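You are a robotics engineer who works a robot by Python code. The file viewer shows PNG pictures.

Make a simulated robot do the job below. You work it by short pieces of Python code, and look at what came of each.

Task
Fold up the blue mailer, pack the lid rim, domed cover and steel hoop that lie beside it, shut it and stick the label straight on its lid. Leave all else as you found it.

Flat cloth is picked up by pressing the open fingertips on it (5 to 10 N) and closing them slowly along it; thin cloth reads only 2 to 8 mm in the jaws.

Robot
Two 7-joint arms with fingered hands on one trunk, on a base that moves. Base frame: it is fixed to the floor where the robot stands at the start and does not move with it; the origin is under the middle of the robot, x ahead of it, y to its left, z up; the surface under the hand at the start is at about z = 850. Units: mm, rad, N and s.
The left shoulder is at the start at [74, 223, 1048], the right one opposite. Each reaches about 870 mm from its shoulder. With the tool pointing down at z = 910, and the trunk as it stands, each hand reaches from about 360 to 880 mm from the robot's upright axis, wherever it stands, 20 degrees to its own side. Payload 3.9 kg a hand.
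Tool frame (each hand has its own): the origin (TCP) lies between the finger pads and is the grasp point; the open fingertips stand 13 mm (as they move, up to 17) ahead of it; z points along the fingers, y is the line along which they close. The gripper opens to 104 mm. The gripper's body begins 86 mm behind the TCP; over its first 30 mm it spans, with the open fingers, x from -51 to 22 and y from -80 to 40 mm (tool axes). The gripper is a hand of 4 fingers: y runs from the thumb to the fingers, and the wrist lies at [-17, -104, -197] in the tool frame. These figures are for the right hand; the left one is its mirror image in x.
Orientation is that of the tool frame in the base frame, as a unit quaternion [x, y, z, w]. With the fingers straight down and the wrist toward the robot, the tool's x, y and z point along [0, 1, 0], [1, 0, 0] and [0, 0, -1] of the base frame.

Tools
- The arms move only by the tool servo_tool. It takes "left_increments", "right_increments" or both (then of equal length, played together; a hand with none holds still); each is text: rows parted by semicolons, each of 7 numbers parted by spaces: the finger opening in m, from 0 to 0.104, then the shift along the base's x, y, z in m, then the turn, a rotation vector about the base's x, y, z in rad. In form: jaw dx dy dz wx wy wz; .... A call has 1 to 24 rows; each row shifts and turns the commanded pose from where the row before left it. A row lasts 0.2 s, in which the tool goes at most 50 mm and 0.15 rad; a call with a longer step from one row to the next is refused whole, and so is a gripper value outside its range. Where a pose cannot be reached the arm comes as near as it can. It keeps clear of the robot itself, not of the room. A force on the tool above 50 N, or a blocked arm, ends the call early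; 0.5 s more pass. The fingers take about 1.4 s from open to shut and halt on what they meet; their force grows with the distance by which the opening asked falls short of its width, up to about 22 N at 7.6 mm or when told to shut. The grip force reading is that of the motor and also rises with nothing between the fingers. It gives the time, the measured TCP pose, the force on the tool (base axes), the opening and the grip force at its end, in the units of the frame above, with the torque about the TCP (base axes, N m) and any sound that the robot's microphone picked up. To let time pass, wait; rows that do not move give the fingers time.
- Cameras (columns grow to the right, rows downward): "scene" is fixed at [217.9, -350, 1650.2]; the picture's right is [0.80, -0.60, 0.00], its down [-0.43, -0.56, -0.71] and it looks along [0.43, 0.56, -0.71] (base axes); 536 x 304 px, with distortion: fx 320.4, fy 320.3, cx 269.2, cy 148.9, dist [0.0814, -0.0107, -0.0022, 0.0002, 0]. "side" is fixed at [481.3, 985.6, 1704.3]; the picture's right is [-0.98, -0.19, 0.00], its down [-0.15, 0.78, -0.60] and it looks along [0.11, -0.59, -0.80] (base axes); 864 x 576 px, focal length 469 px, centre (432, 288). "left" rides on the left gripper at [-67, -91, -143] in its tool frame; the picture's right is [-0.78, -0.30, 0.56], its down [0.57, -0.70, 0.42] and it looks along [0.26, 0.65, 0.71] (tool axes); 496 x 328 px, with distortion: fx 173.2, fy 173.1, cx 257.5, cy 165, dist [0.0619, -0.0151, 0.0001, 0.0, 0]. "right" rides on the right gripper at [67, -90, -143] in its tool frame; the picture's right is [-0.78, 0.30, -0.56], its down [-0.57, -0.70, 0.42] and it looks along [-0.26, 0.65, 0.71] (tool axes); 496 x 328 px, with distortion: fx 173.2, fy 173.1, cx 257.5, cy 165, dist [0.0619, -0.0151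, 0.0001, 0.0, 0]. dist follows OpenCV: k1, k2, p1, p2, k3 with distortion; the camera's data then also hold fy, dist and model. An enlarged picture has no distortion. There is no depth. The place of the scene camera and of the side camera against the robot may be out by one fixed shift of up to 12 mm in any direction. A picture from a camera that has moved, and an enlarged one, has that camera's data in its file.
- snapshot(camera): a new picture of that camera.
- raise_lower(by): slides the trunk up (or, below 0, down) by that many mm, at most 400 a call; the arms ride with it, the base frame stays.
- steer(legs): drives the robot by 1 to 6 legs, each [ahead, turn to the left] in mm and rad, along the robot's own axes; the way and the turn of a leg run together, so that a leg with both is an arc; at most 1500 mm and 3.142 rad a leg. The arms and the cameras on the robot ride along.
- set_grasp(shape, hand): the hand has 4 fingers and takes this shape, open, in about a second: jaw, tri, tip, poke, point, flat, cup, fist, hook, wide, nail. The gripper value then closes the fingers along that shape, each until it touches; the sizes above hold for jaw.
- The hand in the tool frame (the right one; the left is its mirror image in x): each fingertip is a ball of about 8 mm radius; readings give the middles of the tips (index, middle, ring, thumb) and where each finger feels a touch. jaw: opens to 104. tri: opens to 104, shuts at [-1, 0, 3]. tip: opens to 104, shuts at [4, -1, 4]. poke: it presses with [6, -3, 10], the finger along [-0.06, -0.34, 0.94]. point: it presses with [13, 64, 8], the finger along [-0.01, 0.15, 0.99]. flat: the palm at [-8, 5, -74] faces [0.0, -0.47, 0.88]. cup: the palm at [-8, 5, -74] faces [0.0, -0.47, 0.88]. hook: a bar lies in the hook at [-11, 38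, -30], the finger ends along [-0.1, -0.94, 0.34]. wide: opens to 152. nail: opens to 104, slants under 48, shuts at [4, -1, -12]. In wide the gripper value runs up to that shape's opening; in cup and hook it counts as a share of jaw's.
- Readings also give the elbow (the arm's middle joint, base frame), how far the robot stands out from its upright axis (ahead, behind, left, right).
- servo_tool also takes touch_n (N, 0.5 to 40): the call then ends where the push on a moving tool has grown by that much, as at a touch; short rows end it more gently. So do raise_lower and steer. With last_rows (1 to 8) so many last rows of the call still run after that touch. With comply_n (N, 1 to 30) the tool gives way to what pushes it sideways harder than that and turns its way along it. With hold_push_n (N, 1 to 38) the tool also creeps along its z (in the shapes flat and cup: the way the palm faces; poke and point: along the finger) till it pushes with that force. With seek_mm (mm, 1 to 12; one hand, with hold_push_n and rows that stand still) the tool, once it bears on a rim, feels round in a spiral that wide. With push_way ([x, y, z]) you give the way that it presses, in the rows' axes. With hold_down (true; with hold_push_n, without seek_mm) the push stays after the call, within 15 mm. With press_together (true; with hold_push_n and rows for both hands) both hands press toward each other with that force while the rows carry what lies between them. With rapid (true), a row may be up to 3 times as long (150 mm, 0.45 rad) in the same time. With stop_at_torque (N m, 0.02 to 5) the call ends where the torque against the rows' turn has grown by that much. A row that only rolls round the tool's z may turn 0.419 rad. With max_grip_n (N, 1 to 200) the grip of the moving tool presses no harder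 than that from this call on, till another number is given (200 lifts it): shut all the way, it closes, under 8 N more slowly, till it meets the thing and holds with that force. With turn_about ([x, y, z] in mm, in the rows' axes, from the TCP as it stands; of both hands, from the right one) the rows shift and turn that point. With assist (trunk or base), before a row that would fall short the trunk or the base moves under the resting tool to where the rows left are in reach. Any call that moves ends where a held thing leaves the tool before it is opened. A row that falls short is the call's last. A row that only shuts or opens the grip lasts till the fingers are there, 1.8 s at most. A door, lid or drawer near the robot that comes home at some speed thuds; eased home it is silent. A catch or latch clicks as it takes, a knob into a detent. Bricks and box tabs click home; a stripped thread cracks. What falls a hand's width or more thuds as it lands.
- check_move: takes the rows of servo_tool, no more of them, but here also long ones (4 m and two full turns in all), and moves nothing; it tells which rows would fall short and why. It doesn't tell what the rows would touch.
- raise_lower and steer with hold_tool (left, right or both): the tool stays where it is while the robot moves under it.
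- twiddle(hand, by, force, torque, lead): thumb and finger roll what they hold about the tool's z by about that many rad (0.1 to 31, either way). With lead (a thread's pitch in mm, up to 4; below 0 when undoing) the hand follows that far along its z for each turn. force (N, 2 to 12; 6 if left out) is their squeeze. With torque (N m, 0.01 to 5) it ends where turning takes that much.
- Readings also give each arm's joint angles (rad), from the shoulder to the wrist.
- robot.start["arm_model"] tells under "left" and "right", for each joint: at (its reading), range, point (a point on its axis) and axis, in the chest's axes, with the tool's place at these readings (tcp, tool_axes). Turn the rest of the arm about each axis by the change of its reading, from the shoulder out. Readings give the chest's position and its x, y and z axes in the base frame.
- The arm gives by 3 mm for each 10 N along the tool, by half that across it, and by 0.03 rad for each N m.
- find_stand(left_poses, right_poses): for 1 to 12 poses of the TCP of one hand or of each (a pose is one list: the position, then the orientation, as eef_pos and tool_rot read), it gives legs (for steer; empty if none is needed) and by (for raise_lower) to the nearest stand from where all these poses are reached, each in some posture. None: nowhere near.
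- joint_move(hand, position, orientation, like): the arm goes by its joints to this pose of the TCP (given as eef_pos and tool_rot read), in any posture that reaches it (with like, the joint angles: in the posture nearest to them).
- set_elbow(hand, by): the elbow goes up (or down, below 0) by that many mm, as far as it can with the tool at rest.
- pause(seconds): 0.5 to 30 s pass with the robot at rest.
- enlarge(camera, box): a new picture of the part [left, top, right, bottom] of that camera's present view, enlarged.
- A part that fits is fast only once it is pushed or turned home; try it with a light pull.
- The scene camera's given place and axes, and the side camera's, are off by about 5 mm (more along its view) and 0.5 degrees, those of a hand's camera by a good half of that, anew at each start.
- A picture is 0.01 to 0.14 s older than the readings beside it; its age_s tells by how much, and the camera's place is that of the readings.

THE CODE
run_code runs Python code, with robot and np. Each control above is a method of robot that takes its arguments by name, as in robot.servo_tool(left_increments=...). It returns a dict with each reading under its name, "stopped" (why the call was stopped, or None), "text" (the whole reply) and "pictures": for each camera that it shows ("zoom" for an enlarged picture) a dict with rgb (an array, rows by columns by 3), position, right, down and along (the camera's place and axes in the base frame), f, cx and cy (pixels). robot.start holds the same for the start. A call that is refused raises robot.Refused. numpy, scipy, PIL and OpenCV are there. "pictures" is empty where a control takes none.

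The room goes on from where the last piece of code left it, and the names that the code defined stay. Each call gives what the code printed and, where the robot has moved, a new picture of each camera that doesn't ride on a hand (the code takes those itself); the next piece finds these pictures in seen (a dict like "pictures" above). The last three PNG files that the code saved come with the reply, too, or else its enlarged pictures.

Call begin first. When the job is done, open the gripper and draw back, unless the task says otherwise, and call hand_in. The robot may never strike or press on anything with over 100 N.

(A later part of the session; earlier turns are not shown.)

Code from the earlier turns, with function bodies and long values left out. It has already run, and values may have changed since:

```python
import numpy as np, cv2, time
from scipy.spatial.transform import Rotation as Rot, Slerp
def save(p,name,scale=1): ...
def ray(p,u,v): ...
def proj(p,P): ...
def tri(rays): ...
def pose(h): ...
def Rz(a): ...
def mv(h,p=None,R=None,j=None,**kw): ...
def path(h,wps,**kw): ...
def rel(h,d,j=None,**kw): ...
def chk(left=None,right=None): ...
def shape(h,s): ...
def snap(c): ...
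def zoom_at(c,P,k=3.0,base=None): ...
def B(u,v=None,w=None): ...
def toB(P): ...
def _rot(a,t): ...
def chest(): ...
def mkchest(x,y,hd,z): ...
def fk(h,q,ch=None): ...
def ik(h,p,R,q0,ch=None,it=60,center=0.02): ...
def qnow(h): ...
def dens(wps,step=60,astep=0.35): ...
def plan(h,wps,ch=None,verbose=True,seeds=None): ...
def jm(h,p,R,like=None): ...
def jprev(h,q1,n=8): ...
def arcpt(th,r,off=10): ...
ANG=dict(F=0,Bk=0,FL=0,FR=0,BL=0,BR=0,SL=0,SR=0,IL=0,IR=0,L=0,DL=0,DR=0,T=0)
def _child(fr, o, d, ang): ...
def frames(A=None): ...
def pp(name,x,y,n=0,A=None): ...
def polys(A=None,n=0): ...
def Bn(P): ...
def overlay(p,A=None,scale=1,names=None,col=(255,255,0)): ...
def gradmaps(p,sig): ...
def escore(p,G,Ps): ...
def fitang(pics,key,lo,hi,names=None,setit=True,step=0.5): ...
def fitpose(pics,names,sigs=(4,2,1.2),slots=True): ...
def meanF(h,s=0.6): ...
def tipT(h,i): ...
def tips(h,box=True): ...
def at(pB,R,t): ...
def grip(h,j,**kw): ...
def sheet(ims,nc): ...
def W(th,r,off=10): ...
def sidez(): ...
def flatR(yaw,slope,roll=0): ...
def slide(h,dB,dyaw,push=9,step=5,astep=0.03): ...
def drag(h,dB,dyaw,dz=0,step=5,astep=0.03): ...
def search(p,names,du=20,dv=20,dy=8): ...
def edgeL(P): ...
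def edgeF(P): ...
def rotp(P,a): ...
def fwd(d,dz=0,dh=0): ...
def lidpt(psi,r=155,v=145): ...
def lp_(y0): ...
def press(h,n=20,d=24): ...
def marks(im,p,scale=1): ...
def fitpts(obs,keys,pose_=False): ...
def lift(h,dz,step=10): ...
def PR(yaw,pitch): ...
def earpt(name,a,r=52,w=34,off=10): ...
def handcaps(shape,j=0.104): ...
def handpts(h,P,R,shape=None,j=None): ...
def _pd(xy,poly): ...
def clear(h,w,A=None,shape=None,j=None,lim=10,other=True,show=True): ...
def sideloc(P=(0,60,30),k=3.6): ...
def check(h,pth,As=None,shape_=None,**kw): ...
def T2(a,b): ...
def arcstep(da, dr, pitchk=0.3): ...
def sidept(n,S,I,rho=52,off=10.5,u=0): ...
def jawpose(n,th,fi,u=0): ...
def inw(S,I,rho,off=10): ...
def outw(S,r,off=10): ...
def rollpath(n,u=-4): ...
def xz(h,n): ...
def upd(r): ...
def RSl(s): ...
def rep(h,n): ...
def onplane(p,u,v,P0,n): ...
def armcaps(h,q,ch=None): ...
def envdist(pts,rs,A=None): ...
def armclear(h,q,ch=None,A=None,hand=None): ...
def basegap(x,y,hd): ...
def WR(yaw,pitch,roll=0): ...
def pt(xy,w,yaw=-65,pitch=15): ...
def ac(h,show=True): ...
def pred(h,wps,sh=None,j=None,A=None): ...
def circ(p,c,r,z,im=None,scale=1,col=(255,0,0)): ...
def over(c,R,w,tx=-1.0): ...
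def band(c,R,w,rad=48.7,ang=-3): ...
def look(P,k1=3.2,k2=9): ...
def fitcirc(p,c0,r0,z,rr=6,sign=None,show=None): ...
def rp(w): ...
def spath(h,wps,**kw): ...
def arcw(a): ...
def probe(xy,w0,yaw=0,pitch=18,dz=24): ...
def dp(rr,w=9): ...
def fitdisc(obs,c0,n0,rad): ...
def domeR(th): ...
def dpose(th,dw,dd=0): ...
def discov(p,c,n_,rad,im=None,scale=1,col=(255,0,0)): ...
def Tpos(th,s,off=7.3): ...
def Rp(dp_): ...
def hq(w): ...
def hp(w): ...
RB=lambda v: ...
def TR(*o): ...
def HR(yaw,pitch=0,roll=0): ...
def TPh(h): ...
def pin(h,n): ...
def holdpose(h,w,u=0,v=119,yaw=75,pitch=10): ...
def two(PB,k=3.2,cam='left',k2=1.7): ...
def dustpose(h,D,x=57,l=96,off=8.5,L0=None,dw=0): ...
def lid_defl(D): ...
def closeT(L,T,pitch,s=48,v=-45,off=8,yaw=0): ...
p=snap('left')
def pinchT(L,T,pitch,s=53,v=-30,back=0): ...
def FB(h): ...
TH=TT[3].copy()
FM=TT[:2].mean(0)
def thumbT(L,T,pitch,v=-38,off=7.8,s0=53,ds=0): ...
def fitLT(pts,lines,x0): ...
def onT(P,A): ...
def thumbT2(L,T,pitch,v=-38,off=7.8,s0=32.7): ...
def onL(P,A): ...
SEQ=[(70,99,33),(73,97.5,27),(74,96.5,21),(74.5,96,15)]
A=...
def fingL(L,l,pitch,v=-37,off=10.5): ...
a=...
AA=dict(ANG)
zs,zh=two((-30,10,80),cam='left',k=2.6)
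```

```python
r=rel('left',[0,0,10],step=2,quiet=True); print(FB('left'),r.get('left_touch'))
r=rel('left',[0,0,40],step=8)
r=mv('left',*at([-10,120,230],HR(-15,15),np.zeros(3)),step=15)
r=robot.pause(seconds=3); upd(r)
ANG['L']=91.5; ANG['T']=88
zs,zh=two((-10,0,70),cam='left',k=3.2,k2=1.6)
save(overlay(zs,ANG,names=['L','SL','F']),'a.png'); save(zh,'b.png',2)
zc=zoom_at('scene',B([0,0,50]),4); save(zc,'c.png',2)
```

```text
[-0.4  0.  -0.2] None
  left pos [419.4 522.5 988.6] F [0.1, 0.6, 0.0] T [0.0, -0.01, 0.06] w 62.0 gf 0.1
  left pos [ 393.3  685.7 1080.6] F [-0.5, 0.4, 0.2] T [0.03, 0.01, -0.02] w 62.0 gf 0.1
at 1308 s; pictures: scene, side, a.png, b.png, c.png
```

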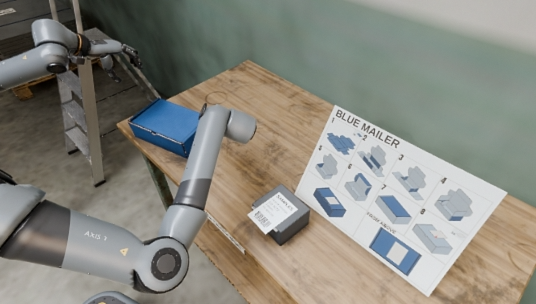

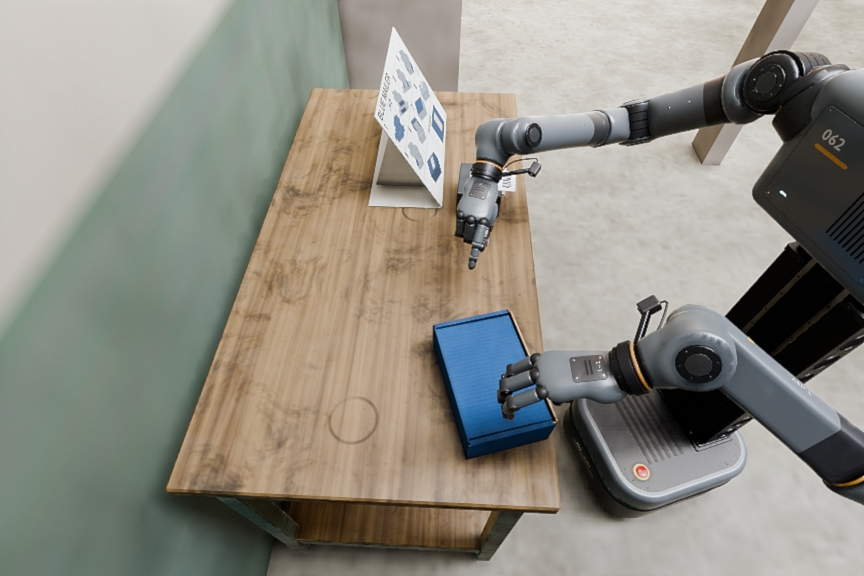

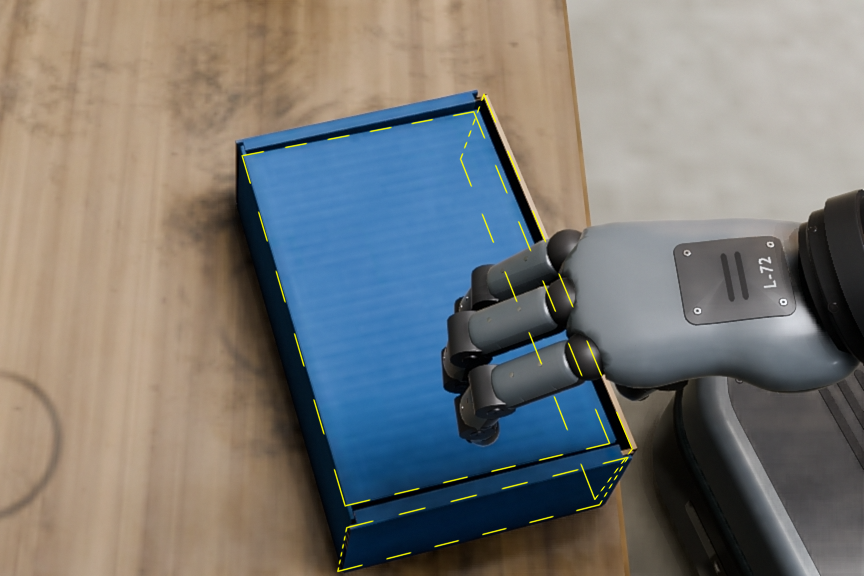

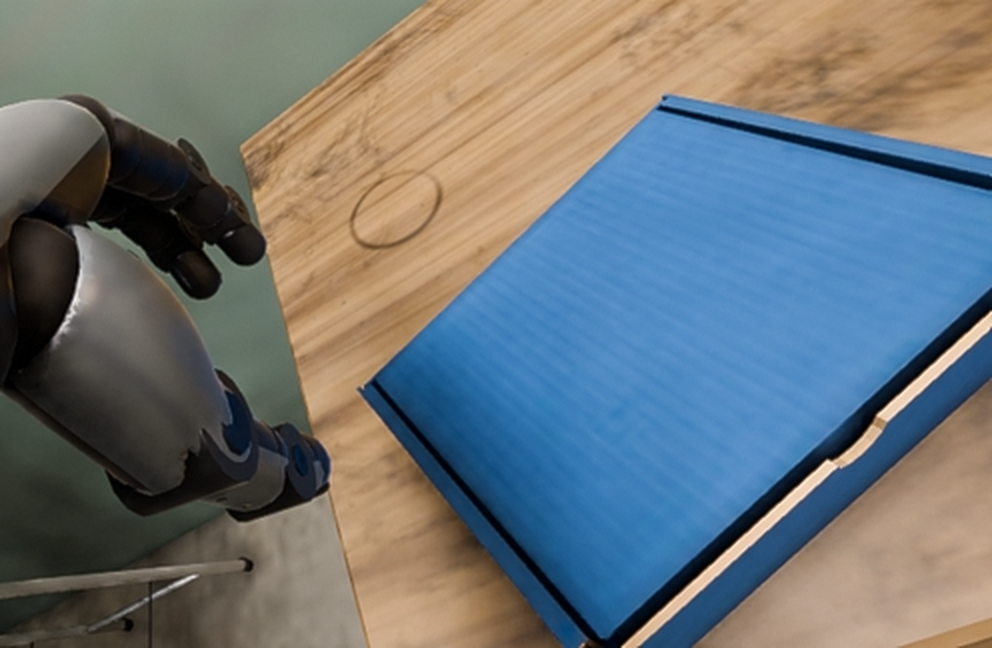

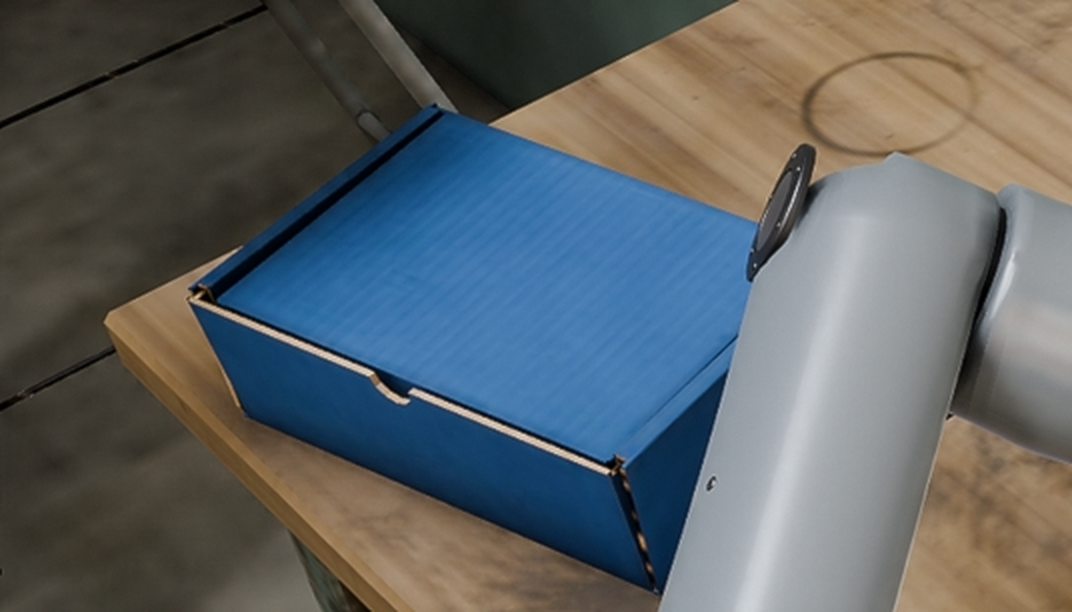

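```python
LABc=np.array([[558.8,90.6],[563.8,14.9],[449.7,6.9],[444.9,82.6]])
e0=LABc[2:].mean(0); e1=LABc[:2].mean(0); la=np.degrees(np.arctan2(*(e1-e0)[::-1])); print(e0,e1,la)
ld=np.array([np.cos(np.radians(la)),np.sin(np.radians(la)),0])
def labpose(depth,pitch=90,dz=0):
    R=WR(la,pitch,0); p=np.array([e0[0],e0[1],926.4+dz])+ld*depth
    return (p-R.apply([0,-1,3.5]),R)
ax=chest()[0]; print(ax, qnow('right').round(2))
for hd_,z in ((0.0,1125),(0.1,1125),(0.0,1200),(0.1,1200),(0.1,1277)):
    ch=mkchest(-132,298.5,hd_,z); print(hd_,z,round(basegap(-132,298.5,hd_)))
    plan('right',[labpose(-50),labpose(12),labpose(-40,90,60)],ch)
    plan('right',[labpose(-50,78),labpose(12,78),labpose(-40,78,60)],ch)
for hd_,z in ((0.479,1125),(0.6,1125),(0.6,1200),(0.479,1200)):
    ch=mkchest(-132,298.5,hd_,z); print(hd_,z,round(basegap(-132,298.5,hd_)))
    plan('right',[at([-45,-19.5,160],HR(0,90),np.zeros(3)),at([-42,-19.5,110],HR(0,70),np.zeros(3))],ch)
    plan('left',[at([45,-19.5,84],HR(-60,10),TPh('left'))],ch)
```

```text
[447.3  44.8] [561.3  52.8] 4.014175695411026
[-133.4  298.2 1279.2] [ 0.2  0.8 -0.1  1.8  1.4 -1.1 -0.7]
0.0 1125 273
  right err 0 margin 0.28 jump 0.16 q0 [-0.03, 1.1, -0.67, 1.78, -1.86, -1.21, 2.7] q1 [0.11, 1.3, -0.77, 1.92, -1.64, -1.25, 2.61] elbow [-766. -480.  126.] [-752. -510.  179.]
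  right err 0 margin 0.39 jump 0.15 q0 [-0.19, 1.11, -0.47, 1.94, -1.77, -0.93, 2.61] q1 [-0.11, 1.31, -0.51, 2.06, -1.51, -0.98, 2.51] elbow [-800. -468.  132.] [-787. -499.  183.]
0.1 1125 273
  right err 0 margin 0.28 jump 0.16 q0 [-0.03, 1.1, -0.66, 1.78, -1.86, -1.21, 2.7] q1 [0.1, 1.3, -0.77, 1.92, -1.64, -1.25, 2.61] elbow [-766. -480.  126.] [-752. -511.  180.]
  right err 0 margin 0.39 jump 0.15 q0 [-0.2, 1.11, -0.47, 1.94, -1.77, -0.93, 2.61] q1 [-0.11, 1.31, -0.51, 2.06, -1.51, -0.98, 2.51] elbow [-800. -468.  132.] [-787. -499.  183.]
0.0 1200 273
  right err 0 margin 0.56 jump 0.18 q0 [-0.33, 0.27, -0.26, 1.75, 0.32, 0.85, -0.18] q1 [-0.34, 0.3, -0.24, 1.95, 0.41, 0.68, -0.25] elbow [-772. -276.   75.] [-778. -283.   78.]
  right err 0 margin 0.29 jump 0.16 q0 [-0.35, 0.67, -0.4, 2.06, 1.06, 0.71, -0.69] q1 [-0.38, 0.6, -0.25, 2.22, 1.18, 0.49, -0.82] elbow [-816. -367.  124.] [-819. -350.  117.]
0.1 1200 273
  right err 0 margin 0.56 jump 0.18 q0 [-0.33, 0.26, -0.26, 1.76, 0.32, 0.85, -0.18] q1 [-0.34, 0.3, -0.24, 1.95, 0.41, 0.68, -0.25] elbow [-772. -276.   75.] [-778. -283.   78.]
  right err 0 margin 0.29 jump 0.16 q0 [-0.35, 0.67, -0.4, 2.06, 1.06, 0.71, -0.69] q1 [-0.38, 0.6, -0.25, 2.22, 1.18, 0.49, -0.82] elbow [-816. -367.  124.] [-819. -350.  117.]
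0.1 1277 273
  right err 0 margin 0.68 jump 0.22 q0 [-0.22, 0.29, -0.34, 1.44, 0.38, 1.08, -0.18] q1 [-0.27, 0.34, -0.32, 1.69, 0.45, 0.91, -0.25] elbow [-745. -294.  148.] [-765. -301.  154.]
  right err 0 margin 0.57 jump 0.19 q0 [-0.35, 0.17, -0.21, 1.64, 0.18, 0.74, -0.08] q1 [-0.38, 0.22, -0.22, 1.86, 0.3, 0.56, -0.17] elbow [-766. -251.  149.] [-779. -259.  153.]
0.479 1125 274
  right err 0 margin 0.52 jump 0.28 q0 [1.0, 0.12, -1.42, 1.22, -1.38, -1.26, 2.2] q1 [0.87, 0.14, -1.34, 1.38, -1.14, -1.06, 1.92] elbow [-428. -316.  120.] [-453. -321.   91.]
  left err 0 margin 0.60 jump 0.00 q0 [0.27, 1.09, -0.06, 1.91, 1.36, -1.11, -0.21] q1 [0.27, 1.09, -0.06, 1.91, 1.36, -1.11, -0.21] elbow [-312.  355.  155.] [-312.  355.  155.]
0.6 1125 274
  right err 0 margin 0.52 jump 0.28 q0 [1.0, 0.12, -1.42, 1.22, -1.38, -1.26, 2.2] q1 [0.87, 0.14, -1.33, 1.38, -1.14, -1.06, 1.92] elbow [-428. -316.  120.] [-452. -321.   91.]
  left err 0 margin 0.61 jump 0.00 q0 [0.27, 1.09, -0.06, 1.91, 1.36, -1.11, -0.21] q1 [0.27, 1.09, -0.06, 1.91, 1.36, -1.11, -0.21] elbow [-312.  355.  154.] [-312.  355.  154.]
0.6 1200 274
  right err 0 margin 0.43 jump 0.25 q0 [0.92, 0.03, -1.48, 1.0, -1.49, -1.31, 2.36] q1 [0.8, 0.08, -1.39, 1.18, -1.3, -1.06, 2.12] elbow [-440. -290.  171.] [-465. -304.  148.]
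  left err 0 margin 0.67 jump 0.00 q0 [0.2, 0.87, -0.05, 1.85, 1.19, -1.11, -0.34] q1 [0.2, 0.87, -0.05, 1.85, 1.19, -1.11, -0.34] elbow [-333.  327.  172.] [-333.  327.  172.]
0.479 1200 274
  right err 0 margin 0.43 jump 0.25 q0 [0.92, 0.03, -1.48, 0.99, -1.49, -1.31, 2.36] q1 [0.8, 0.08, -1.39, 1.17, -1.3, -1.06, 2.12] elbow [-440. -290.  171.] [-465. -304.  149.]
  left err 0 margin 0.67 jump 0.00 q0 [0.2, 0.87, -0.04, 1.85, 1.19, -1.11, -0.34] q1 [0.2, 0.87, -0.04, 1.85, 1.19, -1.11, -0.34] elbow [-333.  327.  172.] [-333.  327.  172.]
at 1308 s; pictures: none, as the robot has not moved
```

```python
for hd_,z in ((0,1230),(5,1277),(10,1277)):
    ch=mkchest(-132,298.5,hd_,z); print(hd_,z,round(basegap(-132,298.5,hd_)))
    plan('right',[labpose(-50),labpose(12),labpose(-40,90,60)],ch)
    plan('right',[labpose(-50,80),labpose(12,80),labpose(-40,80,60)],ch)
for hd_,z in ((27.4,1277),(40,1277),(48,1277),(40,1230)):
    ch=mkchest(-132,298.5,hd_,z); print(hd_,z,round(basegap(-132,298.5,hd_)))
    plan('right',[at([-45,-19.5,160],HR(0,90),np.zeros(3)),at([-42,-19.5,110],HR(0,70),np.zeros(3))],ch,seeds=[np.array([-0.22,0.29,-0.34,1.44,0.38,1.08,-0.18])])
    plan('left',[at([45,-19.5,84],HR(-60,10),TPh('left'))],ch)
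```

```text
0 1230 273
  right err 0 margin 0.66 jump 0.20 q0 [-0.29, 0.28, -0.29, 1.64, 0.34, 0.94, -0.18] q1 [-0.32, 0.32, -0.27, 1.86, 0.43, 0.77, -0.25] elbow [-764. -282.  104.] [-775. -290.  109.]
  right err 0 margin 0.53 jump 0.18 q0 [-0.38, 0.16, -0.19, 1.78, 0.15, 0.66, -0.06] q1 [-0.39, 0.2, -0.19, 1.98, 0.26, 0.48, -0.15] elbow [-773. -243.  104.] [-780. -252.  106.]
5 1277 285
  right err 0 margin 0.67 jump 0.21 q0 [-0.3, 0.27, -0.25, 1.48, 0.35, 1.09, -0.16] q1 [-0.36, 0.32, -0.24, 1.73, 0.43, 0.92, -0.23] elbow [-741. -290.  151.] [-761. -297.  159.]
  right err 0 margin 0.57 jump 0.19 q0 [-0.4, 0.17, -0.15, 1.64, 0.2, 0.81, -0.08] q1 [-0.44, 0.22, -0.15, 1.87, 0.31, 0.63, -0.16] elbow [-759. -254.  153.] [-775. -263.  159.]
10 1277 288
  right err 0 margin 0.64 jump 0.21 q0 [-0.38, 0.24, -0.16, 1.51, 0.33, 1.11, -0.14] q1 [-0.44, 0.29, -0.15, 1.76, 0.4, 0.94, -0.2] elbow [-736. -284.  155.] [-757. -291.  164.]
  right err 0 margin 0.54 jump 0.18 q0 [-0.47, 0.14, -0.07, 1.67, 0.19, 0.83, -0.06] q1 [-0.52, 0.19, -0.08, 1.9, 0.3, 0.66, -0.14] elbow [-754. -251.  159.] [-771. -260.  167.]
27.4 1277 248
  right err 0 margin 0.26 jump 0.38 q0 [0.02, -0.05, -0.58, 1.48, 0.61, 0.92, -0.86] q1 [-0.12, -0.14, -0.5, 1.67, 0.9, 0.53, -1.17] elbow [-540. -200.  139.] [-578. -178.  141.]
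  left err 0 margin 0.87 jump 0.00 q0 [0.82, 0.46, -0.73, 1.26, 1.26, -0.9, -0.55] q1 [0.82, 0.46, -0.73, 1.26, 1.26, -0.9, -0.55] elbow [-353.  302.  269.] [-353.  302.  269.]
40 1277 230
  right err 0 margin 0.29 jump 0.37 q0 [-0.14, -0.0, -0.42, 1.66, 0.6, 0.91, -0.87] q1 [-0.26, -0.12, -0.35, 1.83, 0.9, 0.54, -1.17] elbow [-540. -202.  136.] [-577. -180.  142.]
  left err 0 margin 0.53 jump 0.00 q0 [1.1, 0.13, -0.86, 0.83, 1.44, -0.87, -0.77] q1 [1.1, 0.13, -0.86, 0.83, 1.44, -0.87, -0.77] elbow [-364.  257.  311.] [-364.  257.  311.]
48 1277 224
  right err 0 margin 0.30 jump 0.36 q0 [-0.24, 0.02, -0.32, 1.75, 0.61, 0.92, -0.87] q1 [-0.35, -0.1, -0.25, 1.92, 0.92, 0.56, -1.17] elbow [-538. -204.  139.] [-575. -183.  146.]
  left err 20 margin 0.20 jump 0.00 q0 [1.33, -0.2, -0.82, 0.31, 1.62, -0.88, -1.07] q1 [1.33, -0.2, -0.82, 0.31, 1.62, -0.88, -1.07] elbow [-377.  190.  358.] [-377.  190.  358.]
40 1230 230
  right err 0 margin 0.18 jump 0.39 q0 [-0.18, -0.03, -0.41, 1.82, 0.61, 0.77, -0.94] q1 [-0.31, -0.22, -0.31, 1.98, 0.94, 0.38, -1.31] elbow [-552. -197.   90.] [-593. -154.  103.]
  left err 0 margin 0.60 jump 0.00 q0 [1.11, 0.2, -0.84, 0.98, 1.4, -0.94, -0.65] q1 [1.11, 0.2, -0.84, 0.98, 1.4, -0.94, -0.65] elbow [-363.  275.  271.] [-363.  275.  271.]
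at 1308 s; pictures: none, as the robot has not moved
```

```python
r=rel('right',[-40,-30,130],step=25)
r=mv('left',*at([-60,190,260],HR(-15,20),np.zeros(3)),step=20)
shape('right','tri'); 
hd_=27.4; axp=np.array([-132,298.5,0])
Pt=axp+Rz(hd_).apply([520,-250,0])+[0,0,1060]; Rt=WR(hd_,70,0)
ch=chest(); q,e,_=ik('right',Pt,Rt,np.array([-0.35,0.2,-0.2,1.9,0.2,0.5,-0.1])); print(q.round(2),e)
r=jm('right',Pt,Rt,like=q.tolist()); print(qnow('right').round(2))
r=robot.steer(legs=[[0,np.radians(3-27.4)]]); upd(r); print(r.get('stopped'),chest())
p=snap('right'); save(p,'a.png',2)
```

```text
right pos [ 477.5  309.  1113.9] F [-0.1, -0.1, 0.4] T [0.02, -0.02, 0.03] w 95.7 gf 0.0
  left pos [ 319.9  728.6 1111.8] F [0.4, 0.1, -0.3] T [0.0, 0.01, 0.0] w 62.0 gf 0.1
[-0.5  0.  -0.2  2.2  0.1  0.1 -0.2] 0.055227025384361715
Traceback (most recent call last):
  File "code211", line 7, in <module>
    r=jm('right',Pt,Rt,like=q.tolist()); print(qnow('right').round(2))
Refused: it found no way there; nothing moved
at 1313 s; pictures: scene, side
```

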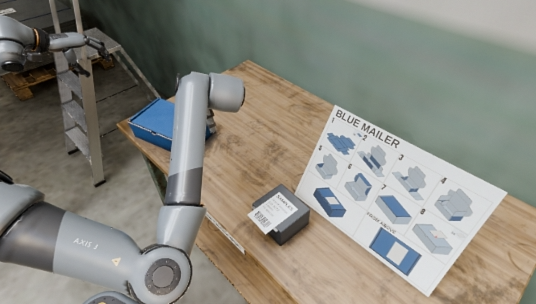

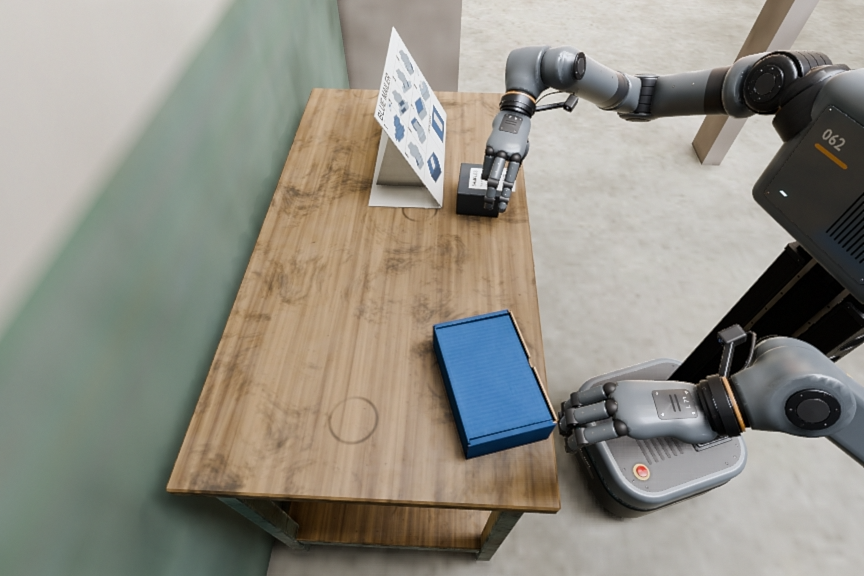

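```python
print(qnow('right').round(2))
for ah,lf,z,pi in ((600,-250,1050,90),(600,-250,1080,80),(640,-250,1080,85)):
    Pt=axp+Rz(hd_).apply([ah,lf,0])+[0,0,z]; Rt=WR(hd_,pi,0)
    q,e,_=ik('right',Pt,Rt,np.array([-0.25,0.3,-0.3,1.7,0.35,0.9,-0.2])); print(Pt.round(0),q.round(2),round(e,1),armclear('right',q))
    try:
        r=jm('right',Pt,Rt,like=q.tolist()); print('ok',qnow('right').round(2)); break
    except robot.Refused as ex: print(ex)
```

```text
[ 0.2  1.   0.1  2.1  1.6 -1.2 -0.4]
[ 516.  353. 1050.] [-0.1  0.2 -0.2  1.7  0.4  0.7 -0.3] 0.0 {'card': 272, 'strut': 360, 'disp': 126, 'wall': 673, 'table': 55, 'box': 139}
it found no way there; nothing moved
[ 516.  353. 1080.] [-0.2  0.1 -0.1  2.   0.4  0.3 -0.4] 0.0 {'card': 300, 'strut': 385, 'disp': 147, 'wall': 683, 'table': 122, 'box': 168}
it found no way there; nothing moved
[ 551.  371. 1080.] [-0.   0.1 -0.1  1.8  0.5  0.4 -0.4] 0.0 {'card': 274, 'strut': 363, 'disp': 137, 'wall': 641, 'table': 99, 'box': 138}
it found no way there; nothing moved
at 1313 s; pictures: scene, side
```

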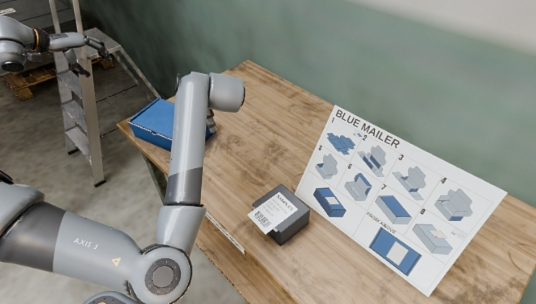

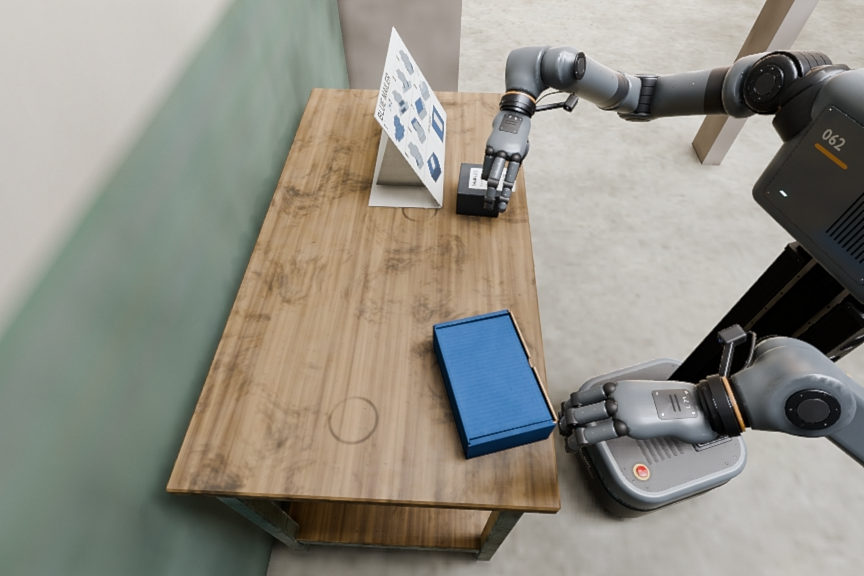

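```python
q0=qnow('right'); Pt=axp+Rz(hd_).apply([600,-250,0])+[0,0,1050]; Rt=WR(hd_,90,0)
q1,e,_=ik('right',Pt,Rt,np.array([-0.25,0.3,-0.3,1.7,0.35,0.9,-0.2]))
for t in np.linspace(0,1,9):
    q=q0+(q1-q0)*t; p_,R_=fk('right',q)[:2]; print(round(t,2),np.round(q,2).tolist(),p_.round(0),np.round(R_[:,2],2).tolist(),armclear('right',q))
print(robot.start['arm_model']['right'].keys() if isinstance(robot.start['arm_model']['right'],dict) else robot.start['arm_model']['right'])
print([j['range'] for j in robot.start['arm_model']['right']['joints']])
```

```text
0.0 [0.18, 0.96, 0.15, 2.06, 1.55, -1.24, -0.44] [ 476.  310. 1114.] [0.06, 0.3, -0.95] {'card': 286, 'strut': 364, 'disp': 246, 'wall': 600, 'table': 283, 'box': 353}
0.12 [0.14, 0.87, 0.1, 2.02, 1.41, -1.0, -0.43] [ 515.  329. 1095.] [0.16, 0.43, -0.89] {'card': 258, 'strut': 335, 'disp': 222, 'wall': 587, 'table': 267, 'box': 322}
0.25 [0.1, 0.77, 0.06, 1.98, 1.27, -0.76, -0.41] [ 549.  339. 1078.] [0.29, 0.52, -0.8] {'card': 235, 'strut': 314, 'disp': 205, 'wall': 579, 'table': 242, 'box': 292}
0.38 [0.06, 0.68, 0.01, 1.94, 1.13, -0.52, -0.4] [ 573.  343. 1063.] [0.43, 0.56, -0.7] {'card': 220, 'strut': 301, 'disp': 164, 'wall': 579, 'table': 222, 'box': 263}
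0.5 [0.02, 0.58, -0.04, 1.9, 0.99, -0.28, -0.39] [ 587.  343. 1050.] [0.57, 0.57, -0.59] {'card': 214, 'strut': 296, 'disp': 126, 'wall': 586, 'table': 188, 'box': 235}
0.62 [-0.02, 0.49, -0.08, 1.85, 0.85, -0.04, -0.37] [ 588.  342. 1042.] [0.69, 0.56, -0.47] {'card': 216, 'strut': 300, 'disp': 97, 'wall': 600, 'table': 147, 'box': 207}
0.75 [-0.06, 0.39, -0.13, 1.81, 0.71, 0.2, -0.36] [ 576.  342. 1039.] [0.78, 0.53, -0.32] {'card': 226, 'strut': 312, 'disp': 86, 'wall': 619, 'table': 110, 'box': 181}
0.88 [-0.1, 0.3, -0.17, 1.77, 0.57, 0.44, -0.35] [ 552.  346. 1042.] [0.85, 0.5, -0.17] {'card': 246, 'strut': 333, 'disp': 98, 'wall': 644, 'table': 78, 'box': 158}
1.0 [-0.13, 0.2, -0.22, 1.73, 0.43, 0.68, -0.33] [ 516.  353. 1050.] [0.89, 0.46, 0.0] {'card': 272, 'strut': 360, 'disp': 126, 'wall': 673, 'table': 55, 'box': 139}
dict_keys(['at', 'range', 'point', 'axis', 'slides', 'tcp', 'tool_axes'])
Traceback (most recent call last):
  File "code213", line 6, in <module>
    print([j['range'] for j in robot.start['arm_model']['right']['joints']])
                               ~~~~~~~~~~~~~~~~~~~~~~~~~~~~~~~~~^^^^^^^^^^
KeyError: 'joints'
at 1313 s; pictures: none, as the robot has not moved
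```

```python
print(np.round(robot.start['arm_model']['right']['range'],2).tolist())
wps=[]
for t in np.linspace(0,1,9)[1:]:
    p_,R_=fk('right',q0+(q1-q0)*t)[:2]; wps.append((p_,Rot.from_matrix(R_)))
print(chk(right=wps))
print(chk(right=[(Pt,Rt)]))
def ql(p,R): return list(map(float,p))+list(map(float,R.as_quat()))
print(robot.find_stand(right_poses=[ql(*labpose(-50)),ql(*labpose(12)),ql(*labpose(-40,90,60))]).get('text'))
print(robot.find_stand(right_poses=[ql(Pt,Rt)]).get('text'))
```

```text
[[-1.15, 2.97], [-0.4, 2.57], [-2.57, 2.57], [0.03, 2.51], [-2.86, 2.86], [-2.01, 2.01], [-3.0, 3.0]]
every row is in reach
right fingertips at the last pose, as now bent (base frame): [[513.0, 363.0, 1110.0], [525.0, 343.0, 1110.0], [482.0, 300.0, 1044.0], [517.0, 352.0, 991.0]]
every row is in reach
right fingertips at the last pose, as now bent (base frame): [[513.0, 363.0, 1110.0], [525.0, 343.0, 1110.0], [482.0, 300.0, 1044.0], [517.0, 352.0, 991.0]]
legs: []
by: 0.0
legs: []
by: 0.0
at 1313 s; pictures: scene, side
```

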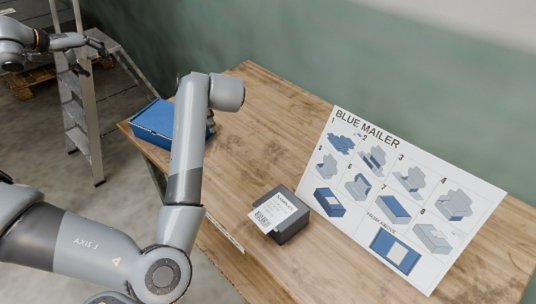

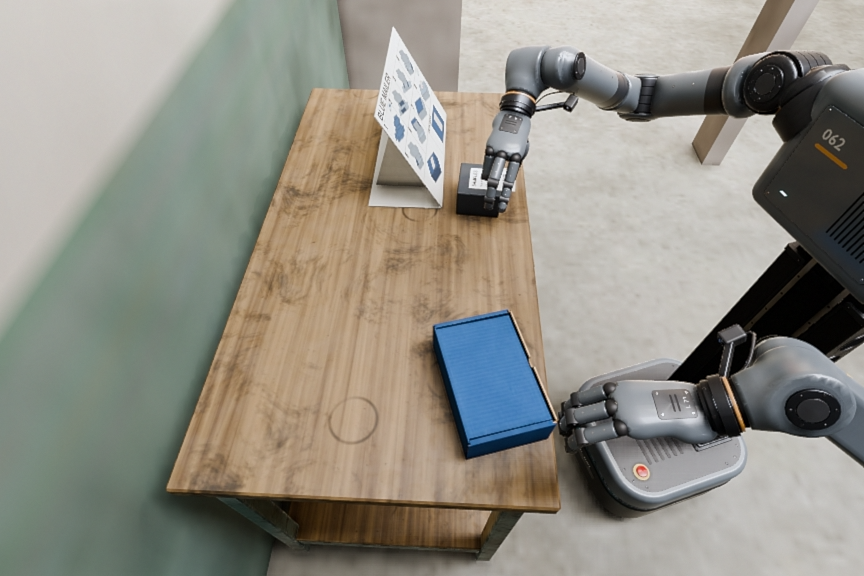

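```python
for w in wps:
    r=mv('right',w[0]+[0,0,25],w[1],j=0.03,step=20,astep=0.1,quiet=True); print(qnow('right').round(2).tolist(),r.get('stopped'),armclear('right',qnow('right')))
    if r.get('stopped'): break
```

```text
[0.17, 0.88, 0.13, 2.02, 1.42, -1.05, -0.38] None {'card': 268, 'strut': 347, 'disp': 228, 'wall': 585, 'table': 271, 'box': 343}
[0.13, 0.75, 0.1, 2.0, 1.25, -0.83, -0.37] None {'card': 246, 'strut': 324, 'disp': 206, 'wall': 579, 'table': 246, 'box': 311}
[0.09, 0.62, 0.07, 1.96, 1.1, -0.62, -0.39] None {'card': 230, 'strut': 310, 'disp': 188, 'wall': 578, 'table': 222, 'box': 280}
[0.04, 0.48, 0.06, 1.95, 0.98, -0.42, -0.44] None {'card': 225, 'strut': 306, 'disp': 150, 'wall': 587, 'table': 211, 'box': 253}
[-0.0, 0.38, 0.03, 1.92, 0.93, -0.21, -0.52] None {'card': 226, 'strut': 309, 'disp': 119, 'wall': 599, 'table': 174, 'box': 223}
[-0.06, 0.39, -0.07, 1.91, 0.97, 0.1, -0.6] None {'card': 236, 'strut': 321, 'disp': 102, 'wall': 619, 'table': 133, 'box': 192}
[-0.1, 0.4, -0.2, 1.9, 0.91, 0.41, -0.61] None {'card': 257, 'strut': 343, 'disp': 110, 'wall': 645, 'table': 102, 'box': 166}
[-0.13, 0.4, -0.3, 1.88, 0.81, 0.67, -0.59] None {'card': 282, 'strut': 368, 'disp': 130, 'wall': 673, 'table': 80, 'box': 150}
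at 1321 s; pictures: scene, side
```

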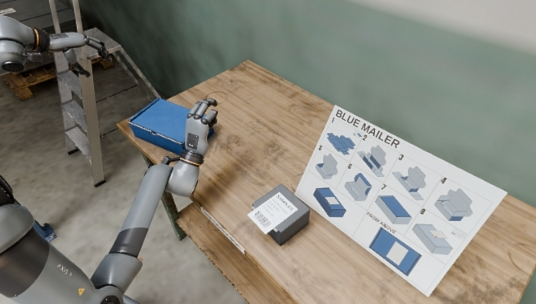

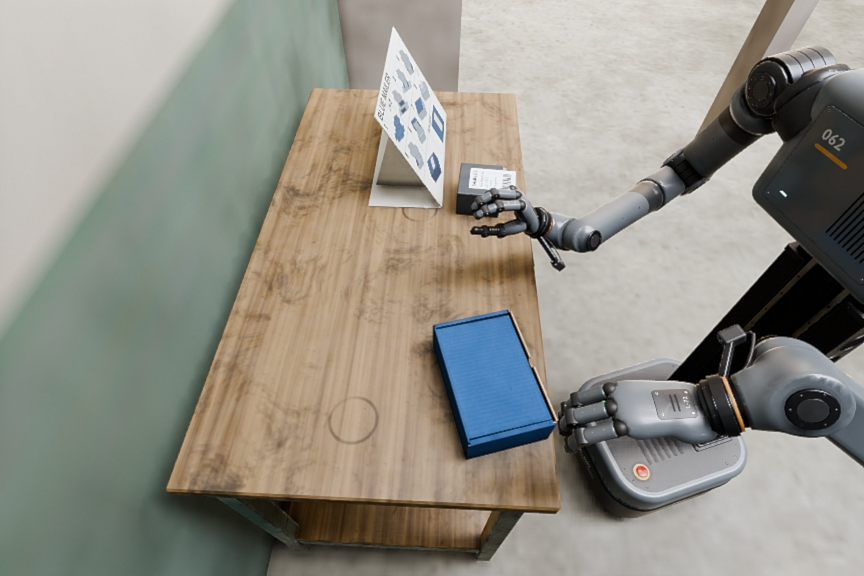

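```python
r=robot.steer(legs=[[0,np.radians(4-27.4)]]); upd(r); print(r.get('stopped'),chest(),pose('right')[0])
w=labpose(-55,62,95); pred('right',[w],sh='tri',j=0.03)
r=mv('right',*w,j=0.03,step=15,astep=0.08); print(qnow('right').round(2))
p1=snap('right'); save(p1,'a.png',2)
z1=zoom_at('right',np.array([490,48,926.]),2.5); save(z1,'b.png',2)
z2=zoom_at('side',np.array([500,48,920.]),6); save(z2,'c.png')
```

```text
None (array([-132.4,  297.7, 1279.8]), array([[ 1. , -0.1,  0. ],
       [ 0.1,  1. , -0. ],
       [-0. ,  0. ,  1. ]])) [ 483.    87.3 1075.3]
  0 [-0.55, 0.08, -0.02, 2.33, 0.93, -0.1, -0.8] {'card': 404, 'strut': 452, 'disp': 206, 'wall': 872, 'table': 218, 'box': 441, 'h_card': 280, 'h_strut': 327, 'h_wall': 721}
  right pos [ 390.1   39.2 1024.7] F [0.1, 0.1, -0.4] T [0.02, 0.0, 0.02] w 29.4 gf 0.1
[-0.6  0.1 -0.   2.3  0.9 -0.1 -0.8]
at 1325 s; pictures: scene, side, a.png, b.png, c.png
```

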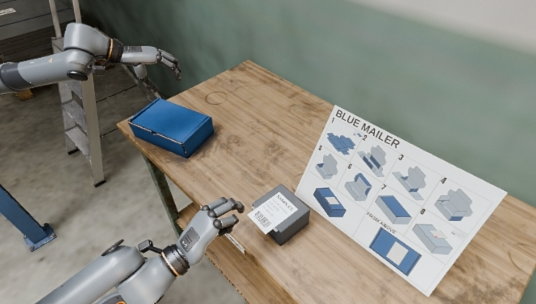

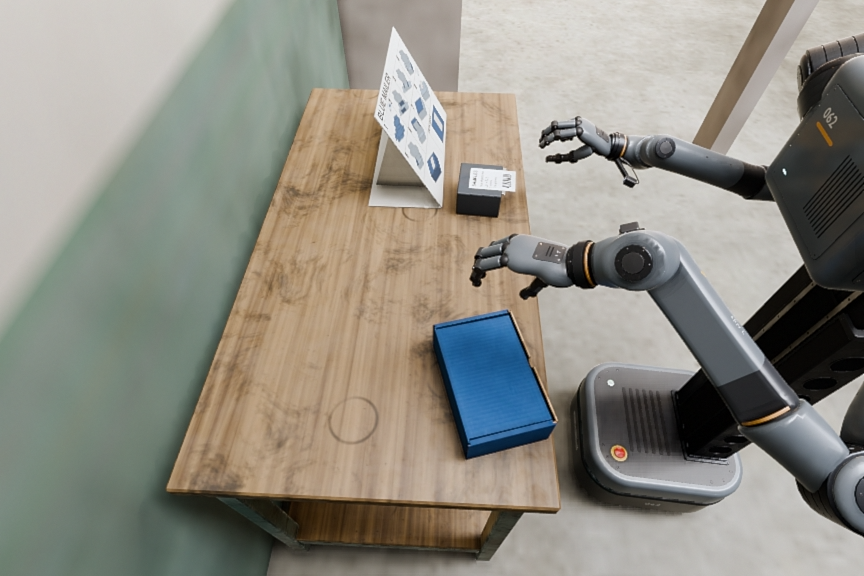

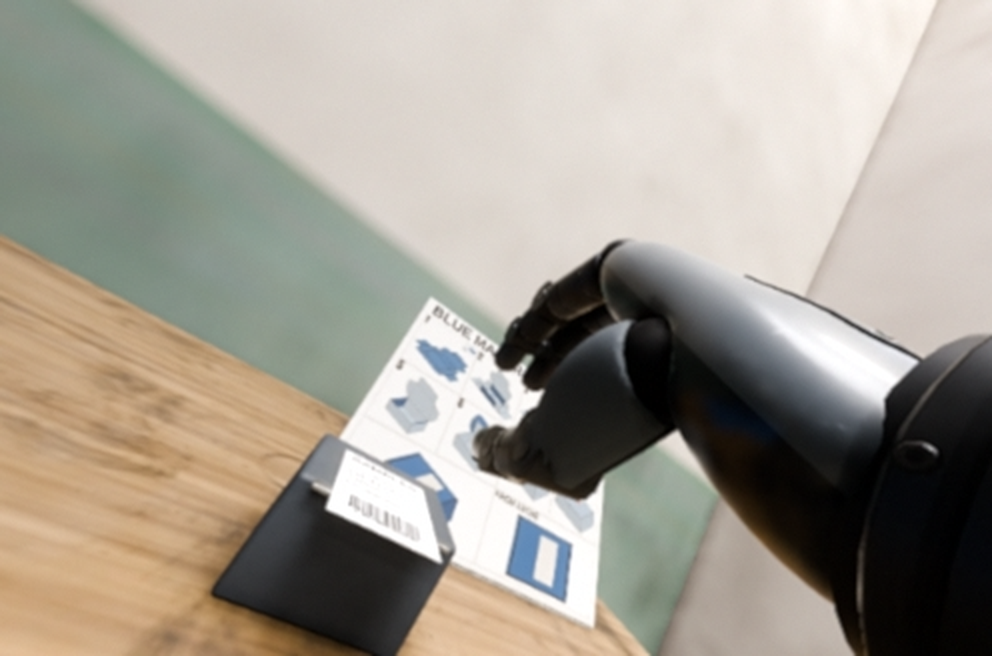

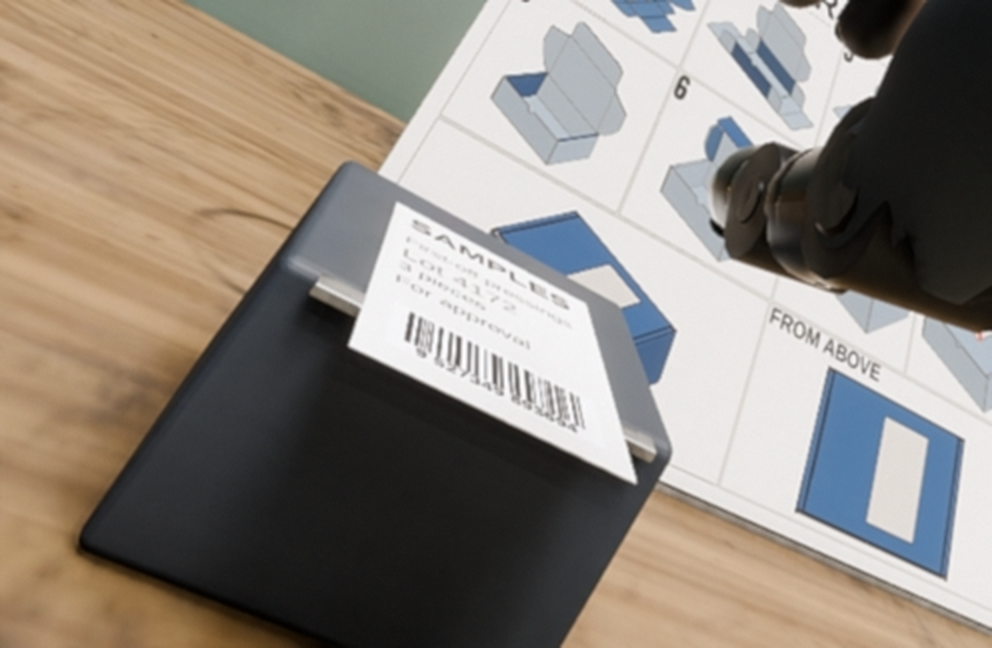

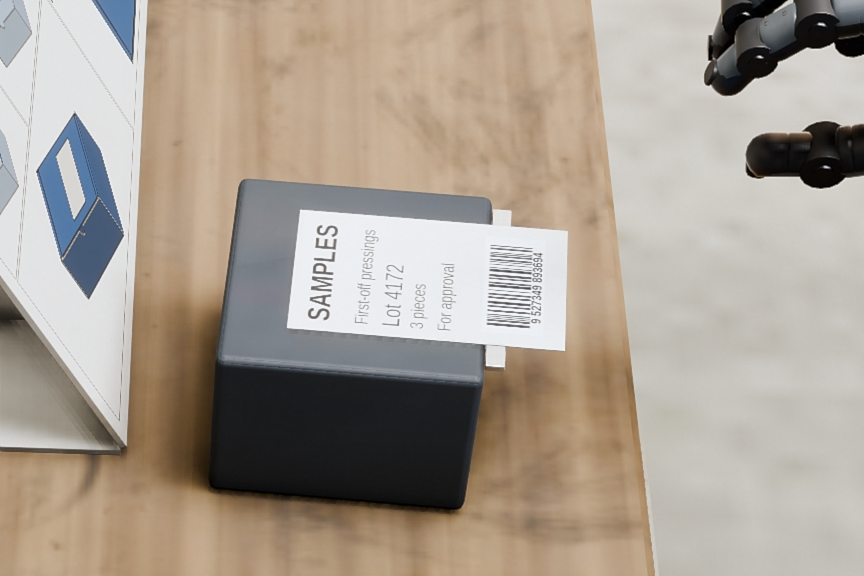

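```python
def TW(*o):
    P,e=tri([ray(p,(u+.5)/s-.5,(v+.5)/s-.5) for p,s,u,v in o]); return P.round(1),np.round(e,1)
print('near L',TW((z1,2,348,346),(z2,1,565,350)))
print('near R',TW((z1,2,638,484),(z2,1,567.5,230.5)))
print('far L',TW((z1,2,397,203),(z2,1,287,328)))
print('far R',TW((z1,2,583,289),(z2,1,299.5,210)))
print('bar L front',TW((z1,2,311,290),(z2,1,505,367)))
print('bar R front',TW((z1,2,650,456),(z2,1,512,210)))
# card rectified
c00=np.array([626,100,852.]); c10=np.array([688,-315,852.]); c01=np.array([773,121,1115.])
ex=(c10-c00); ey=(c01-c00); W_=np.linalg.norm(ex); H_=np.linalg.norm(ey); ex/=W_; ey/=H_
def rect(p,x0,x1,y0,y1,k):
    xs=np.arange(x0,x1,1/k); ys=np.arange(y1,y0,-1/k); X,Y=np.meshgrid(xs,ys)
    Pw=c00+X[...,None]*ex+Y[...,None]*ey
    uv=proj(p,Pw.reshape(-1,3)).reshape(X.shape+(2,)).astype(np.float32)
    return cv2.remap(p['rgb'],uv[...,0],uv[...,1],cv2.INTER_CUBIC)
import cv2
zc=zoom_at('scene',c00+ex*210+ey*70,3.2)
im=rect(zc,0,420,0,190,2.6)
from PIL import Image
Image.fromarray(im).save('a.png')
zc2=zoom_at('scene',c00+ex*315+ey*60,6); Image.fromarray(rect(zc2,200,420,0,130,4.5)).save('b.png')
zc3=zoom_at('side',c00+ex*100+ey*50,6); Image.fromarray(rect(zc3,20,190,0,110,5)).save('c.png')
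```

```text
near L (array([444.7,  80.4, 925. ]), array([0.1, 0.1]))
near R (array([449.6,   3.7, 924.9]), array([0.8, 0.8]))
far L (array([559. ,  88.3, 925.2]), array([0.6, 0.6]))
far R (array([563.6,  16.4, 928.8]), array([1.2, 1.2]))
bar L front (array([467.9,  93.9, 923.3]), array([0.2, 0.2]))
bar R front (array([474.1,  -5.3, 923.7]), array([0.2, 0.2]))
at 1325 s; pictures: a.png, b.png, c.png
```

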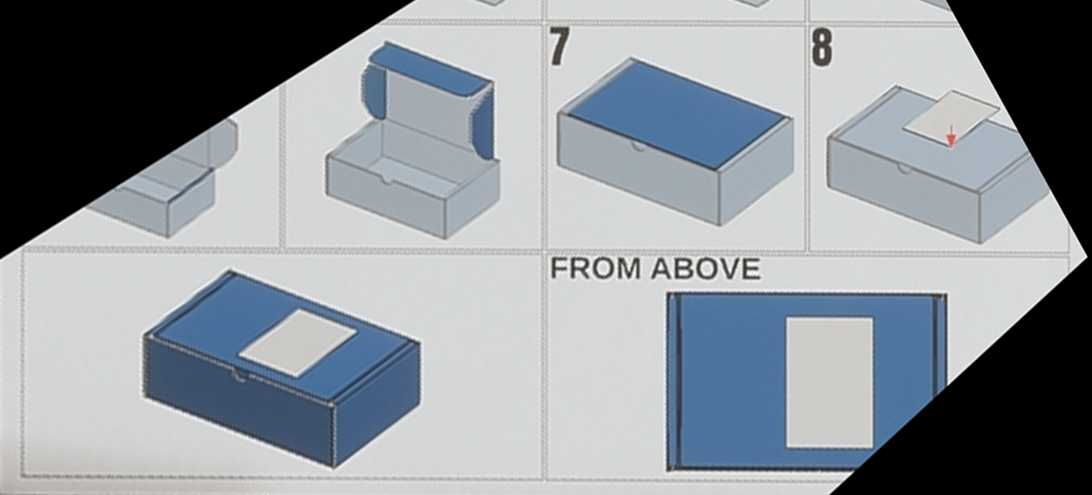

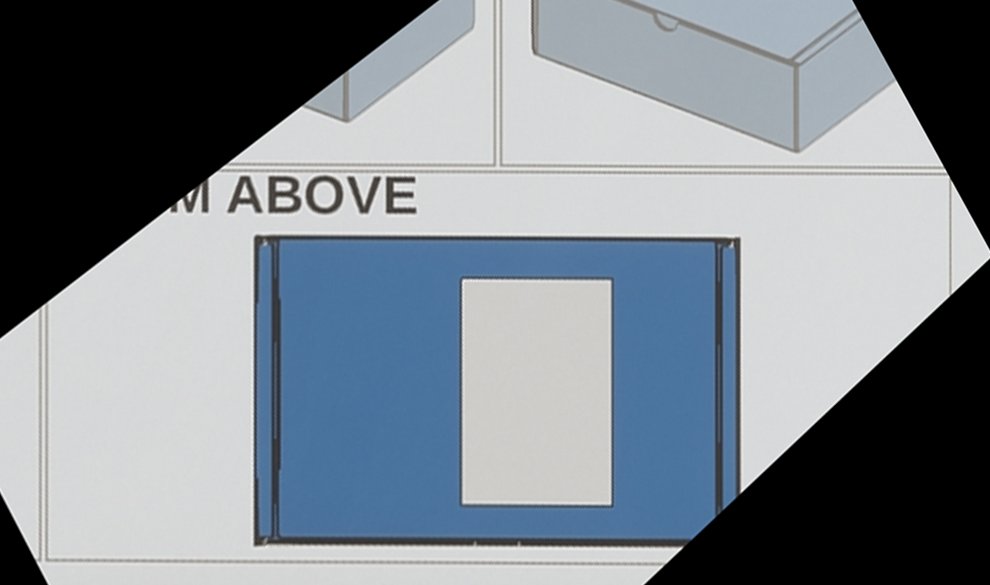

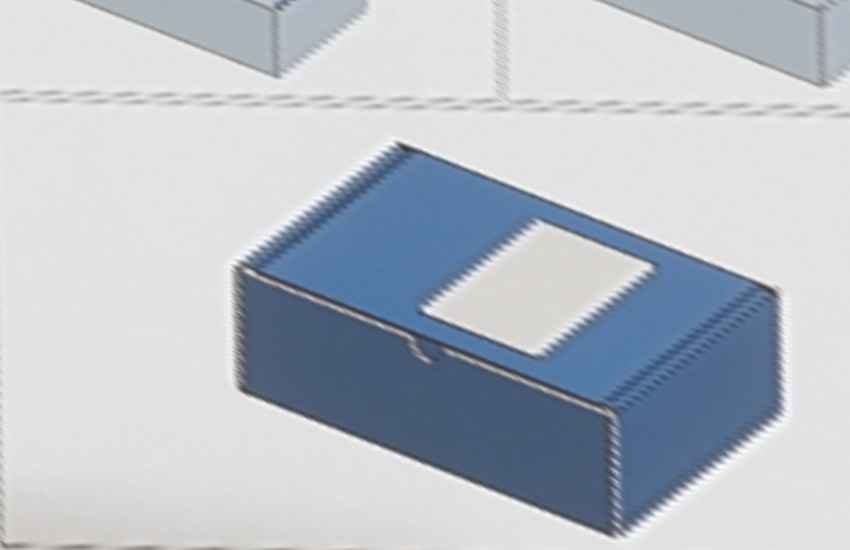

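```python
e0=np.array([447.2,43.0]); la=3.9; ld=np.array([np.cos(np.radians(la)),np.sin(np.radians(la)),0])
def labpose(depth,pitch=90,dz=0):
    R=WR(la,pitch,0); p=np.array([e0[0],e0[1],925.6+dz])+ld*depth
    return (p-R.apply([-1,-2,3.5]),R)
ws=[labpose(-50,80,45),labpose(-45,90,0),labpose(-16,90,0)]
pred('right',ws+[labpose(10)],sh='tri',j=0.024)
print(chk(right=ws+[labpose(10)]))
r=path('right',[(w[0],w[1],0.024) for w in ws[:2]],step=12,astep=0.08)
r=mv('right',*ws[2],step=6,touch_n=3)
print(qnow('right').round(2),np.array([tipT('right',i) for i in range(4)]))
z1=zoom_at('right',np.array([455,44,926.]),3); save(z1,'a.png',2)
z2=zoom_at('side',np.array([455,44,920.]),6); save(z2,'b.png')
z3=zoom_at('scene',np.array([455,44,920.]),6); save(z3,'c.png',2)
```

```text
0 [-0.39, 0.61, -0.39, 1.92, 0.89, 0.83, -0.54] {'card': 364, 'strut': 415, 'disp': 173, 'wall': 862, 'table': 151, 'box': 417, 'h_card': 248, 'h_strut': 298, 'h_wall': 724}
  0 [-0.2, 0.55, -0.54, 1.52, 0.76, 1.2, -0.4] {'card': 342, 'strut': 394, 'disp': 158, 'wall': 847, 'table': 120, 'box': 403, 'h_card': 226, 'h_strut': 279, 'h_wall': 723}
  0 [-0.12, 0.52, -0.53, 1.45, 0.77, 1.18, -0.38] {'card': 313, 'strut': 365, 'disp': 129, 'wall': 818, 'table': 91, 'box': 385, 'h_card': 198, 'h_strut': 251, 'h_wall': 694}
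  0 [-0.05, 0.5, -0.53, 1.37, 0.78, 1.16, -0.36] {'card': 287, 'strut': 339, 'disp': 103, 'wall': 792, 'table': 65, 'box': 370, 'h_card': 173, 'h_strut': 226, 'h_wall': 668}
every row is in reach
right fingertips at the last pose, as now bent (base frame): [[457.0, 55.0, 951.0], [458.0, 35.0, 951.0], [401.0, 12.0, 921.0], [456.0, 46.0, 904.0]]
  right pos [400.3  41.4 928.9] F [-0.7, 0.0, 0.4] T [-0.03, -0.03, 0.01] w 24.8 gf 0.0
  right pos [426.6  44.1 928. ] F [-0.1, -0.1, -0.1] T [-0.02, 0.01, -0.03] w 24.8 gf 0.1
[-0.1  0.5 -0.5  1.4  0.8  1.2 -0.4] [[  8.4  19.9   4. ]
 [-11.3  19.6   3.9]
 [-29.8  -6.3 -54.5]
 [  0.6 -21.4   2.5]]
at 1329 s; pictures: scene, side, a.png, b.png, c.png
```

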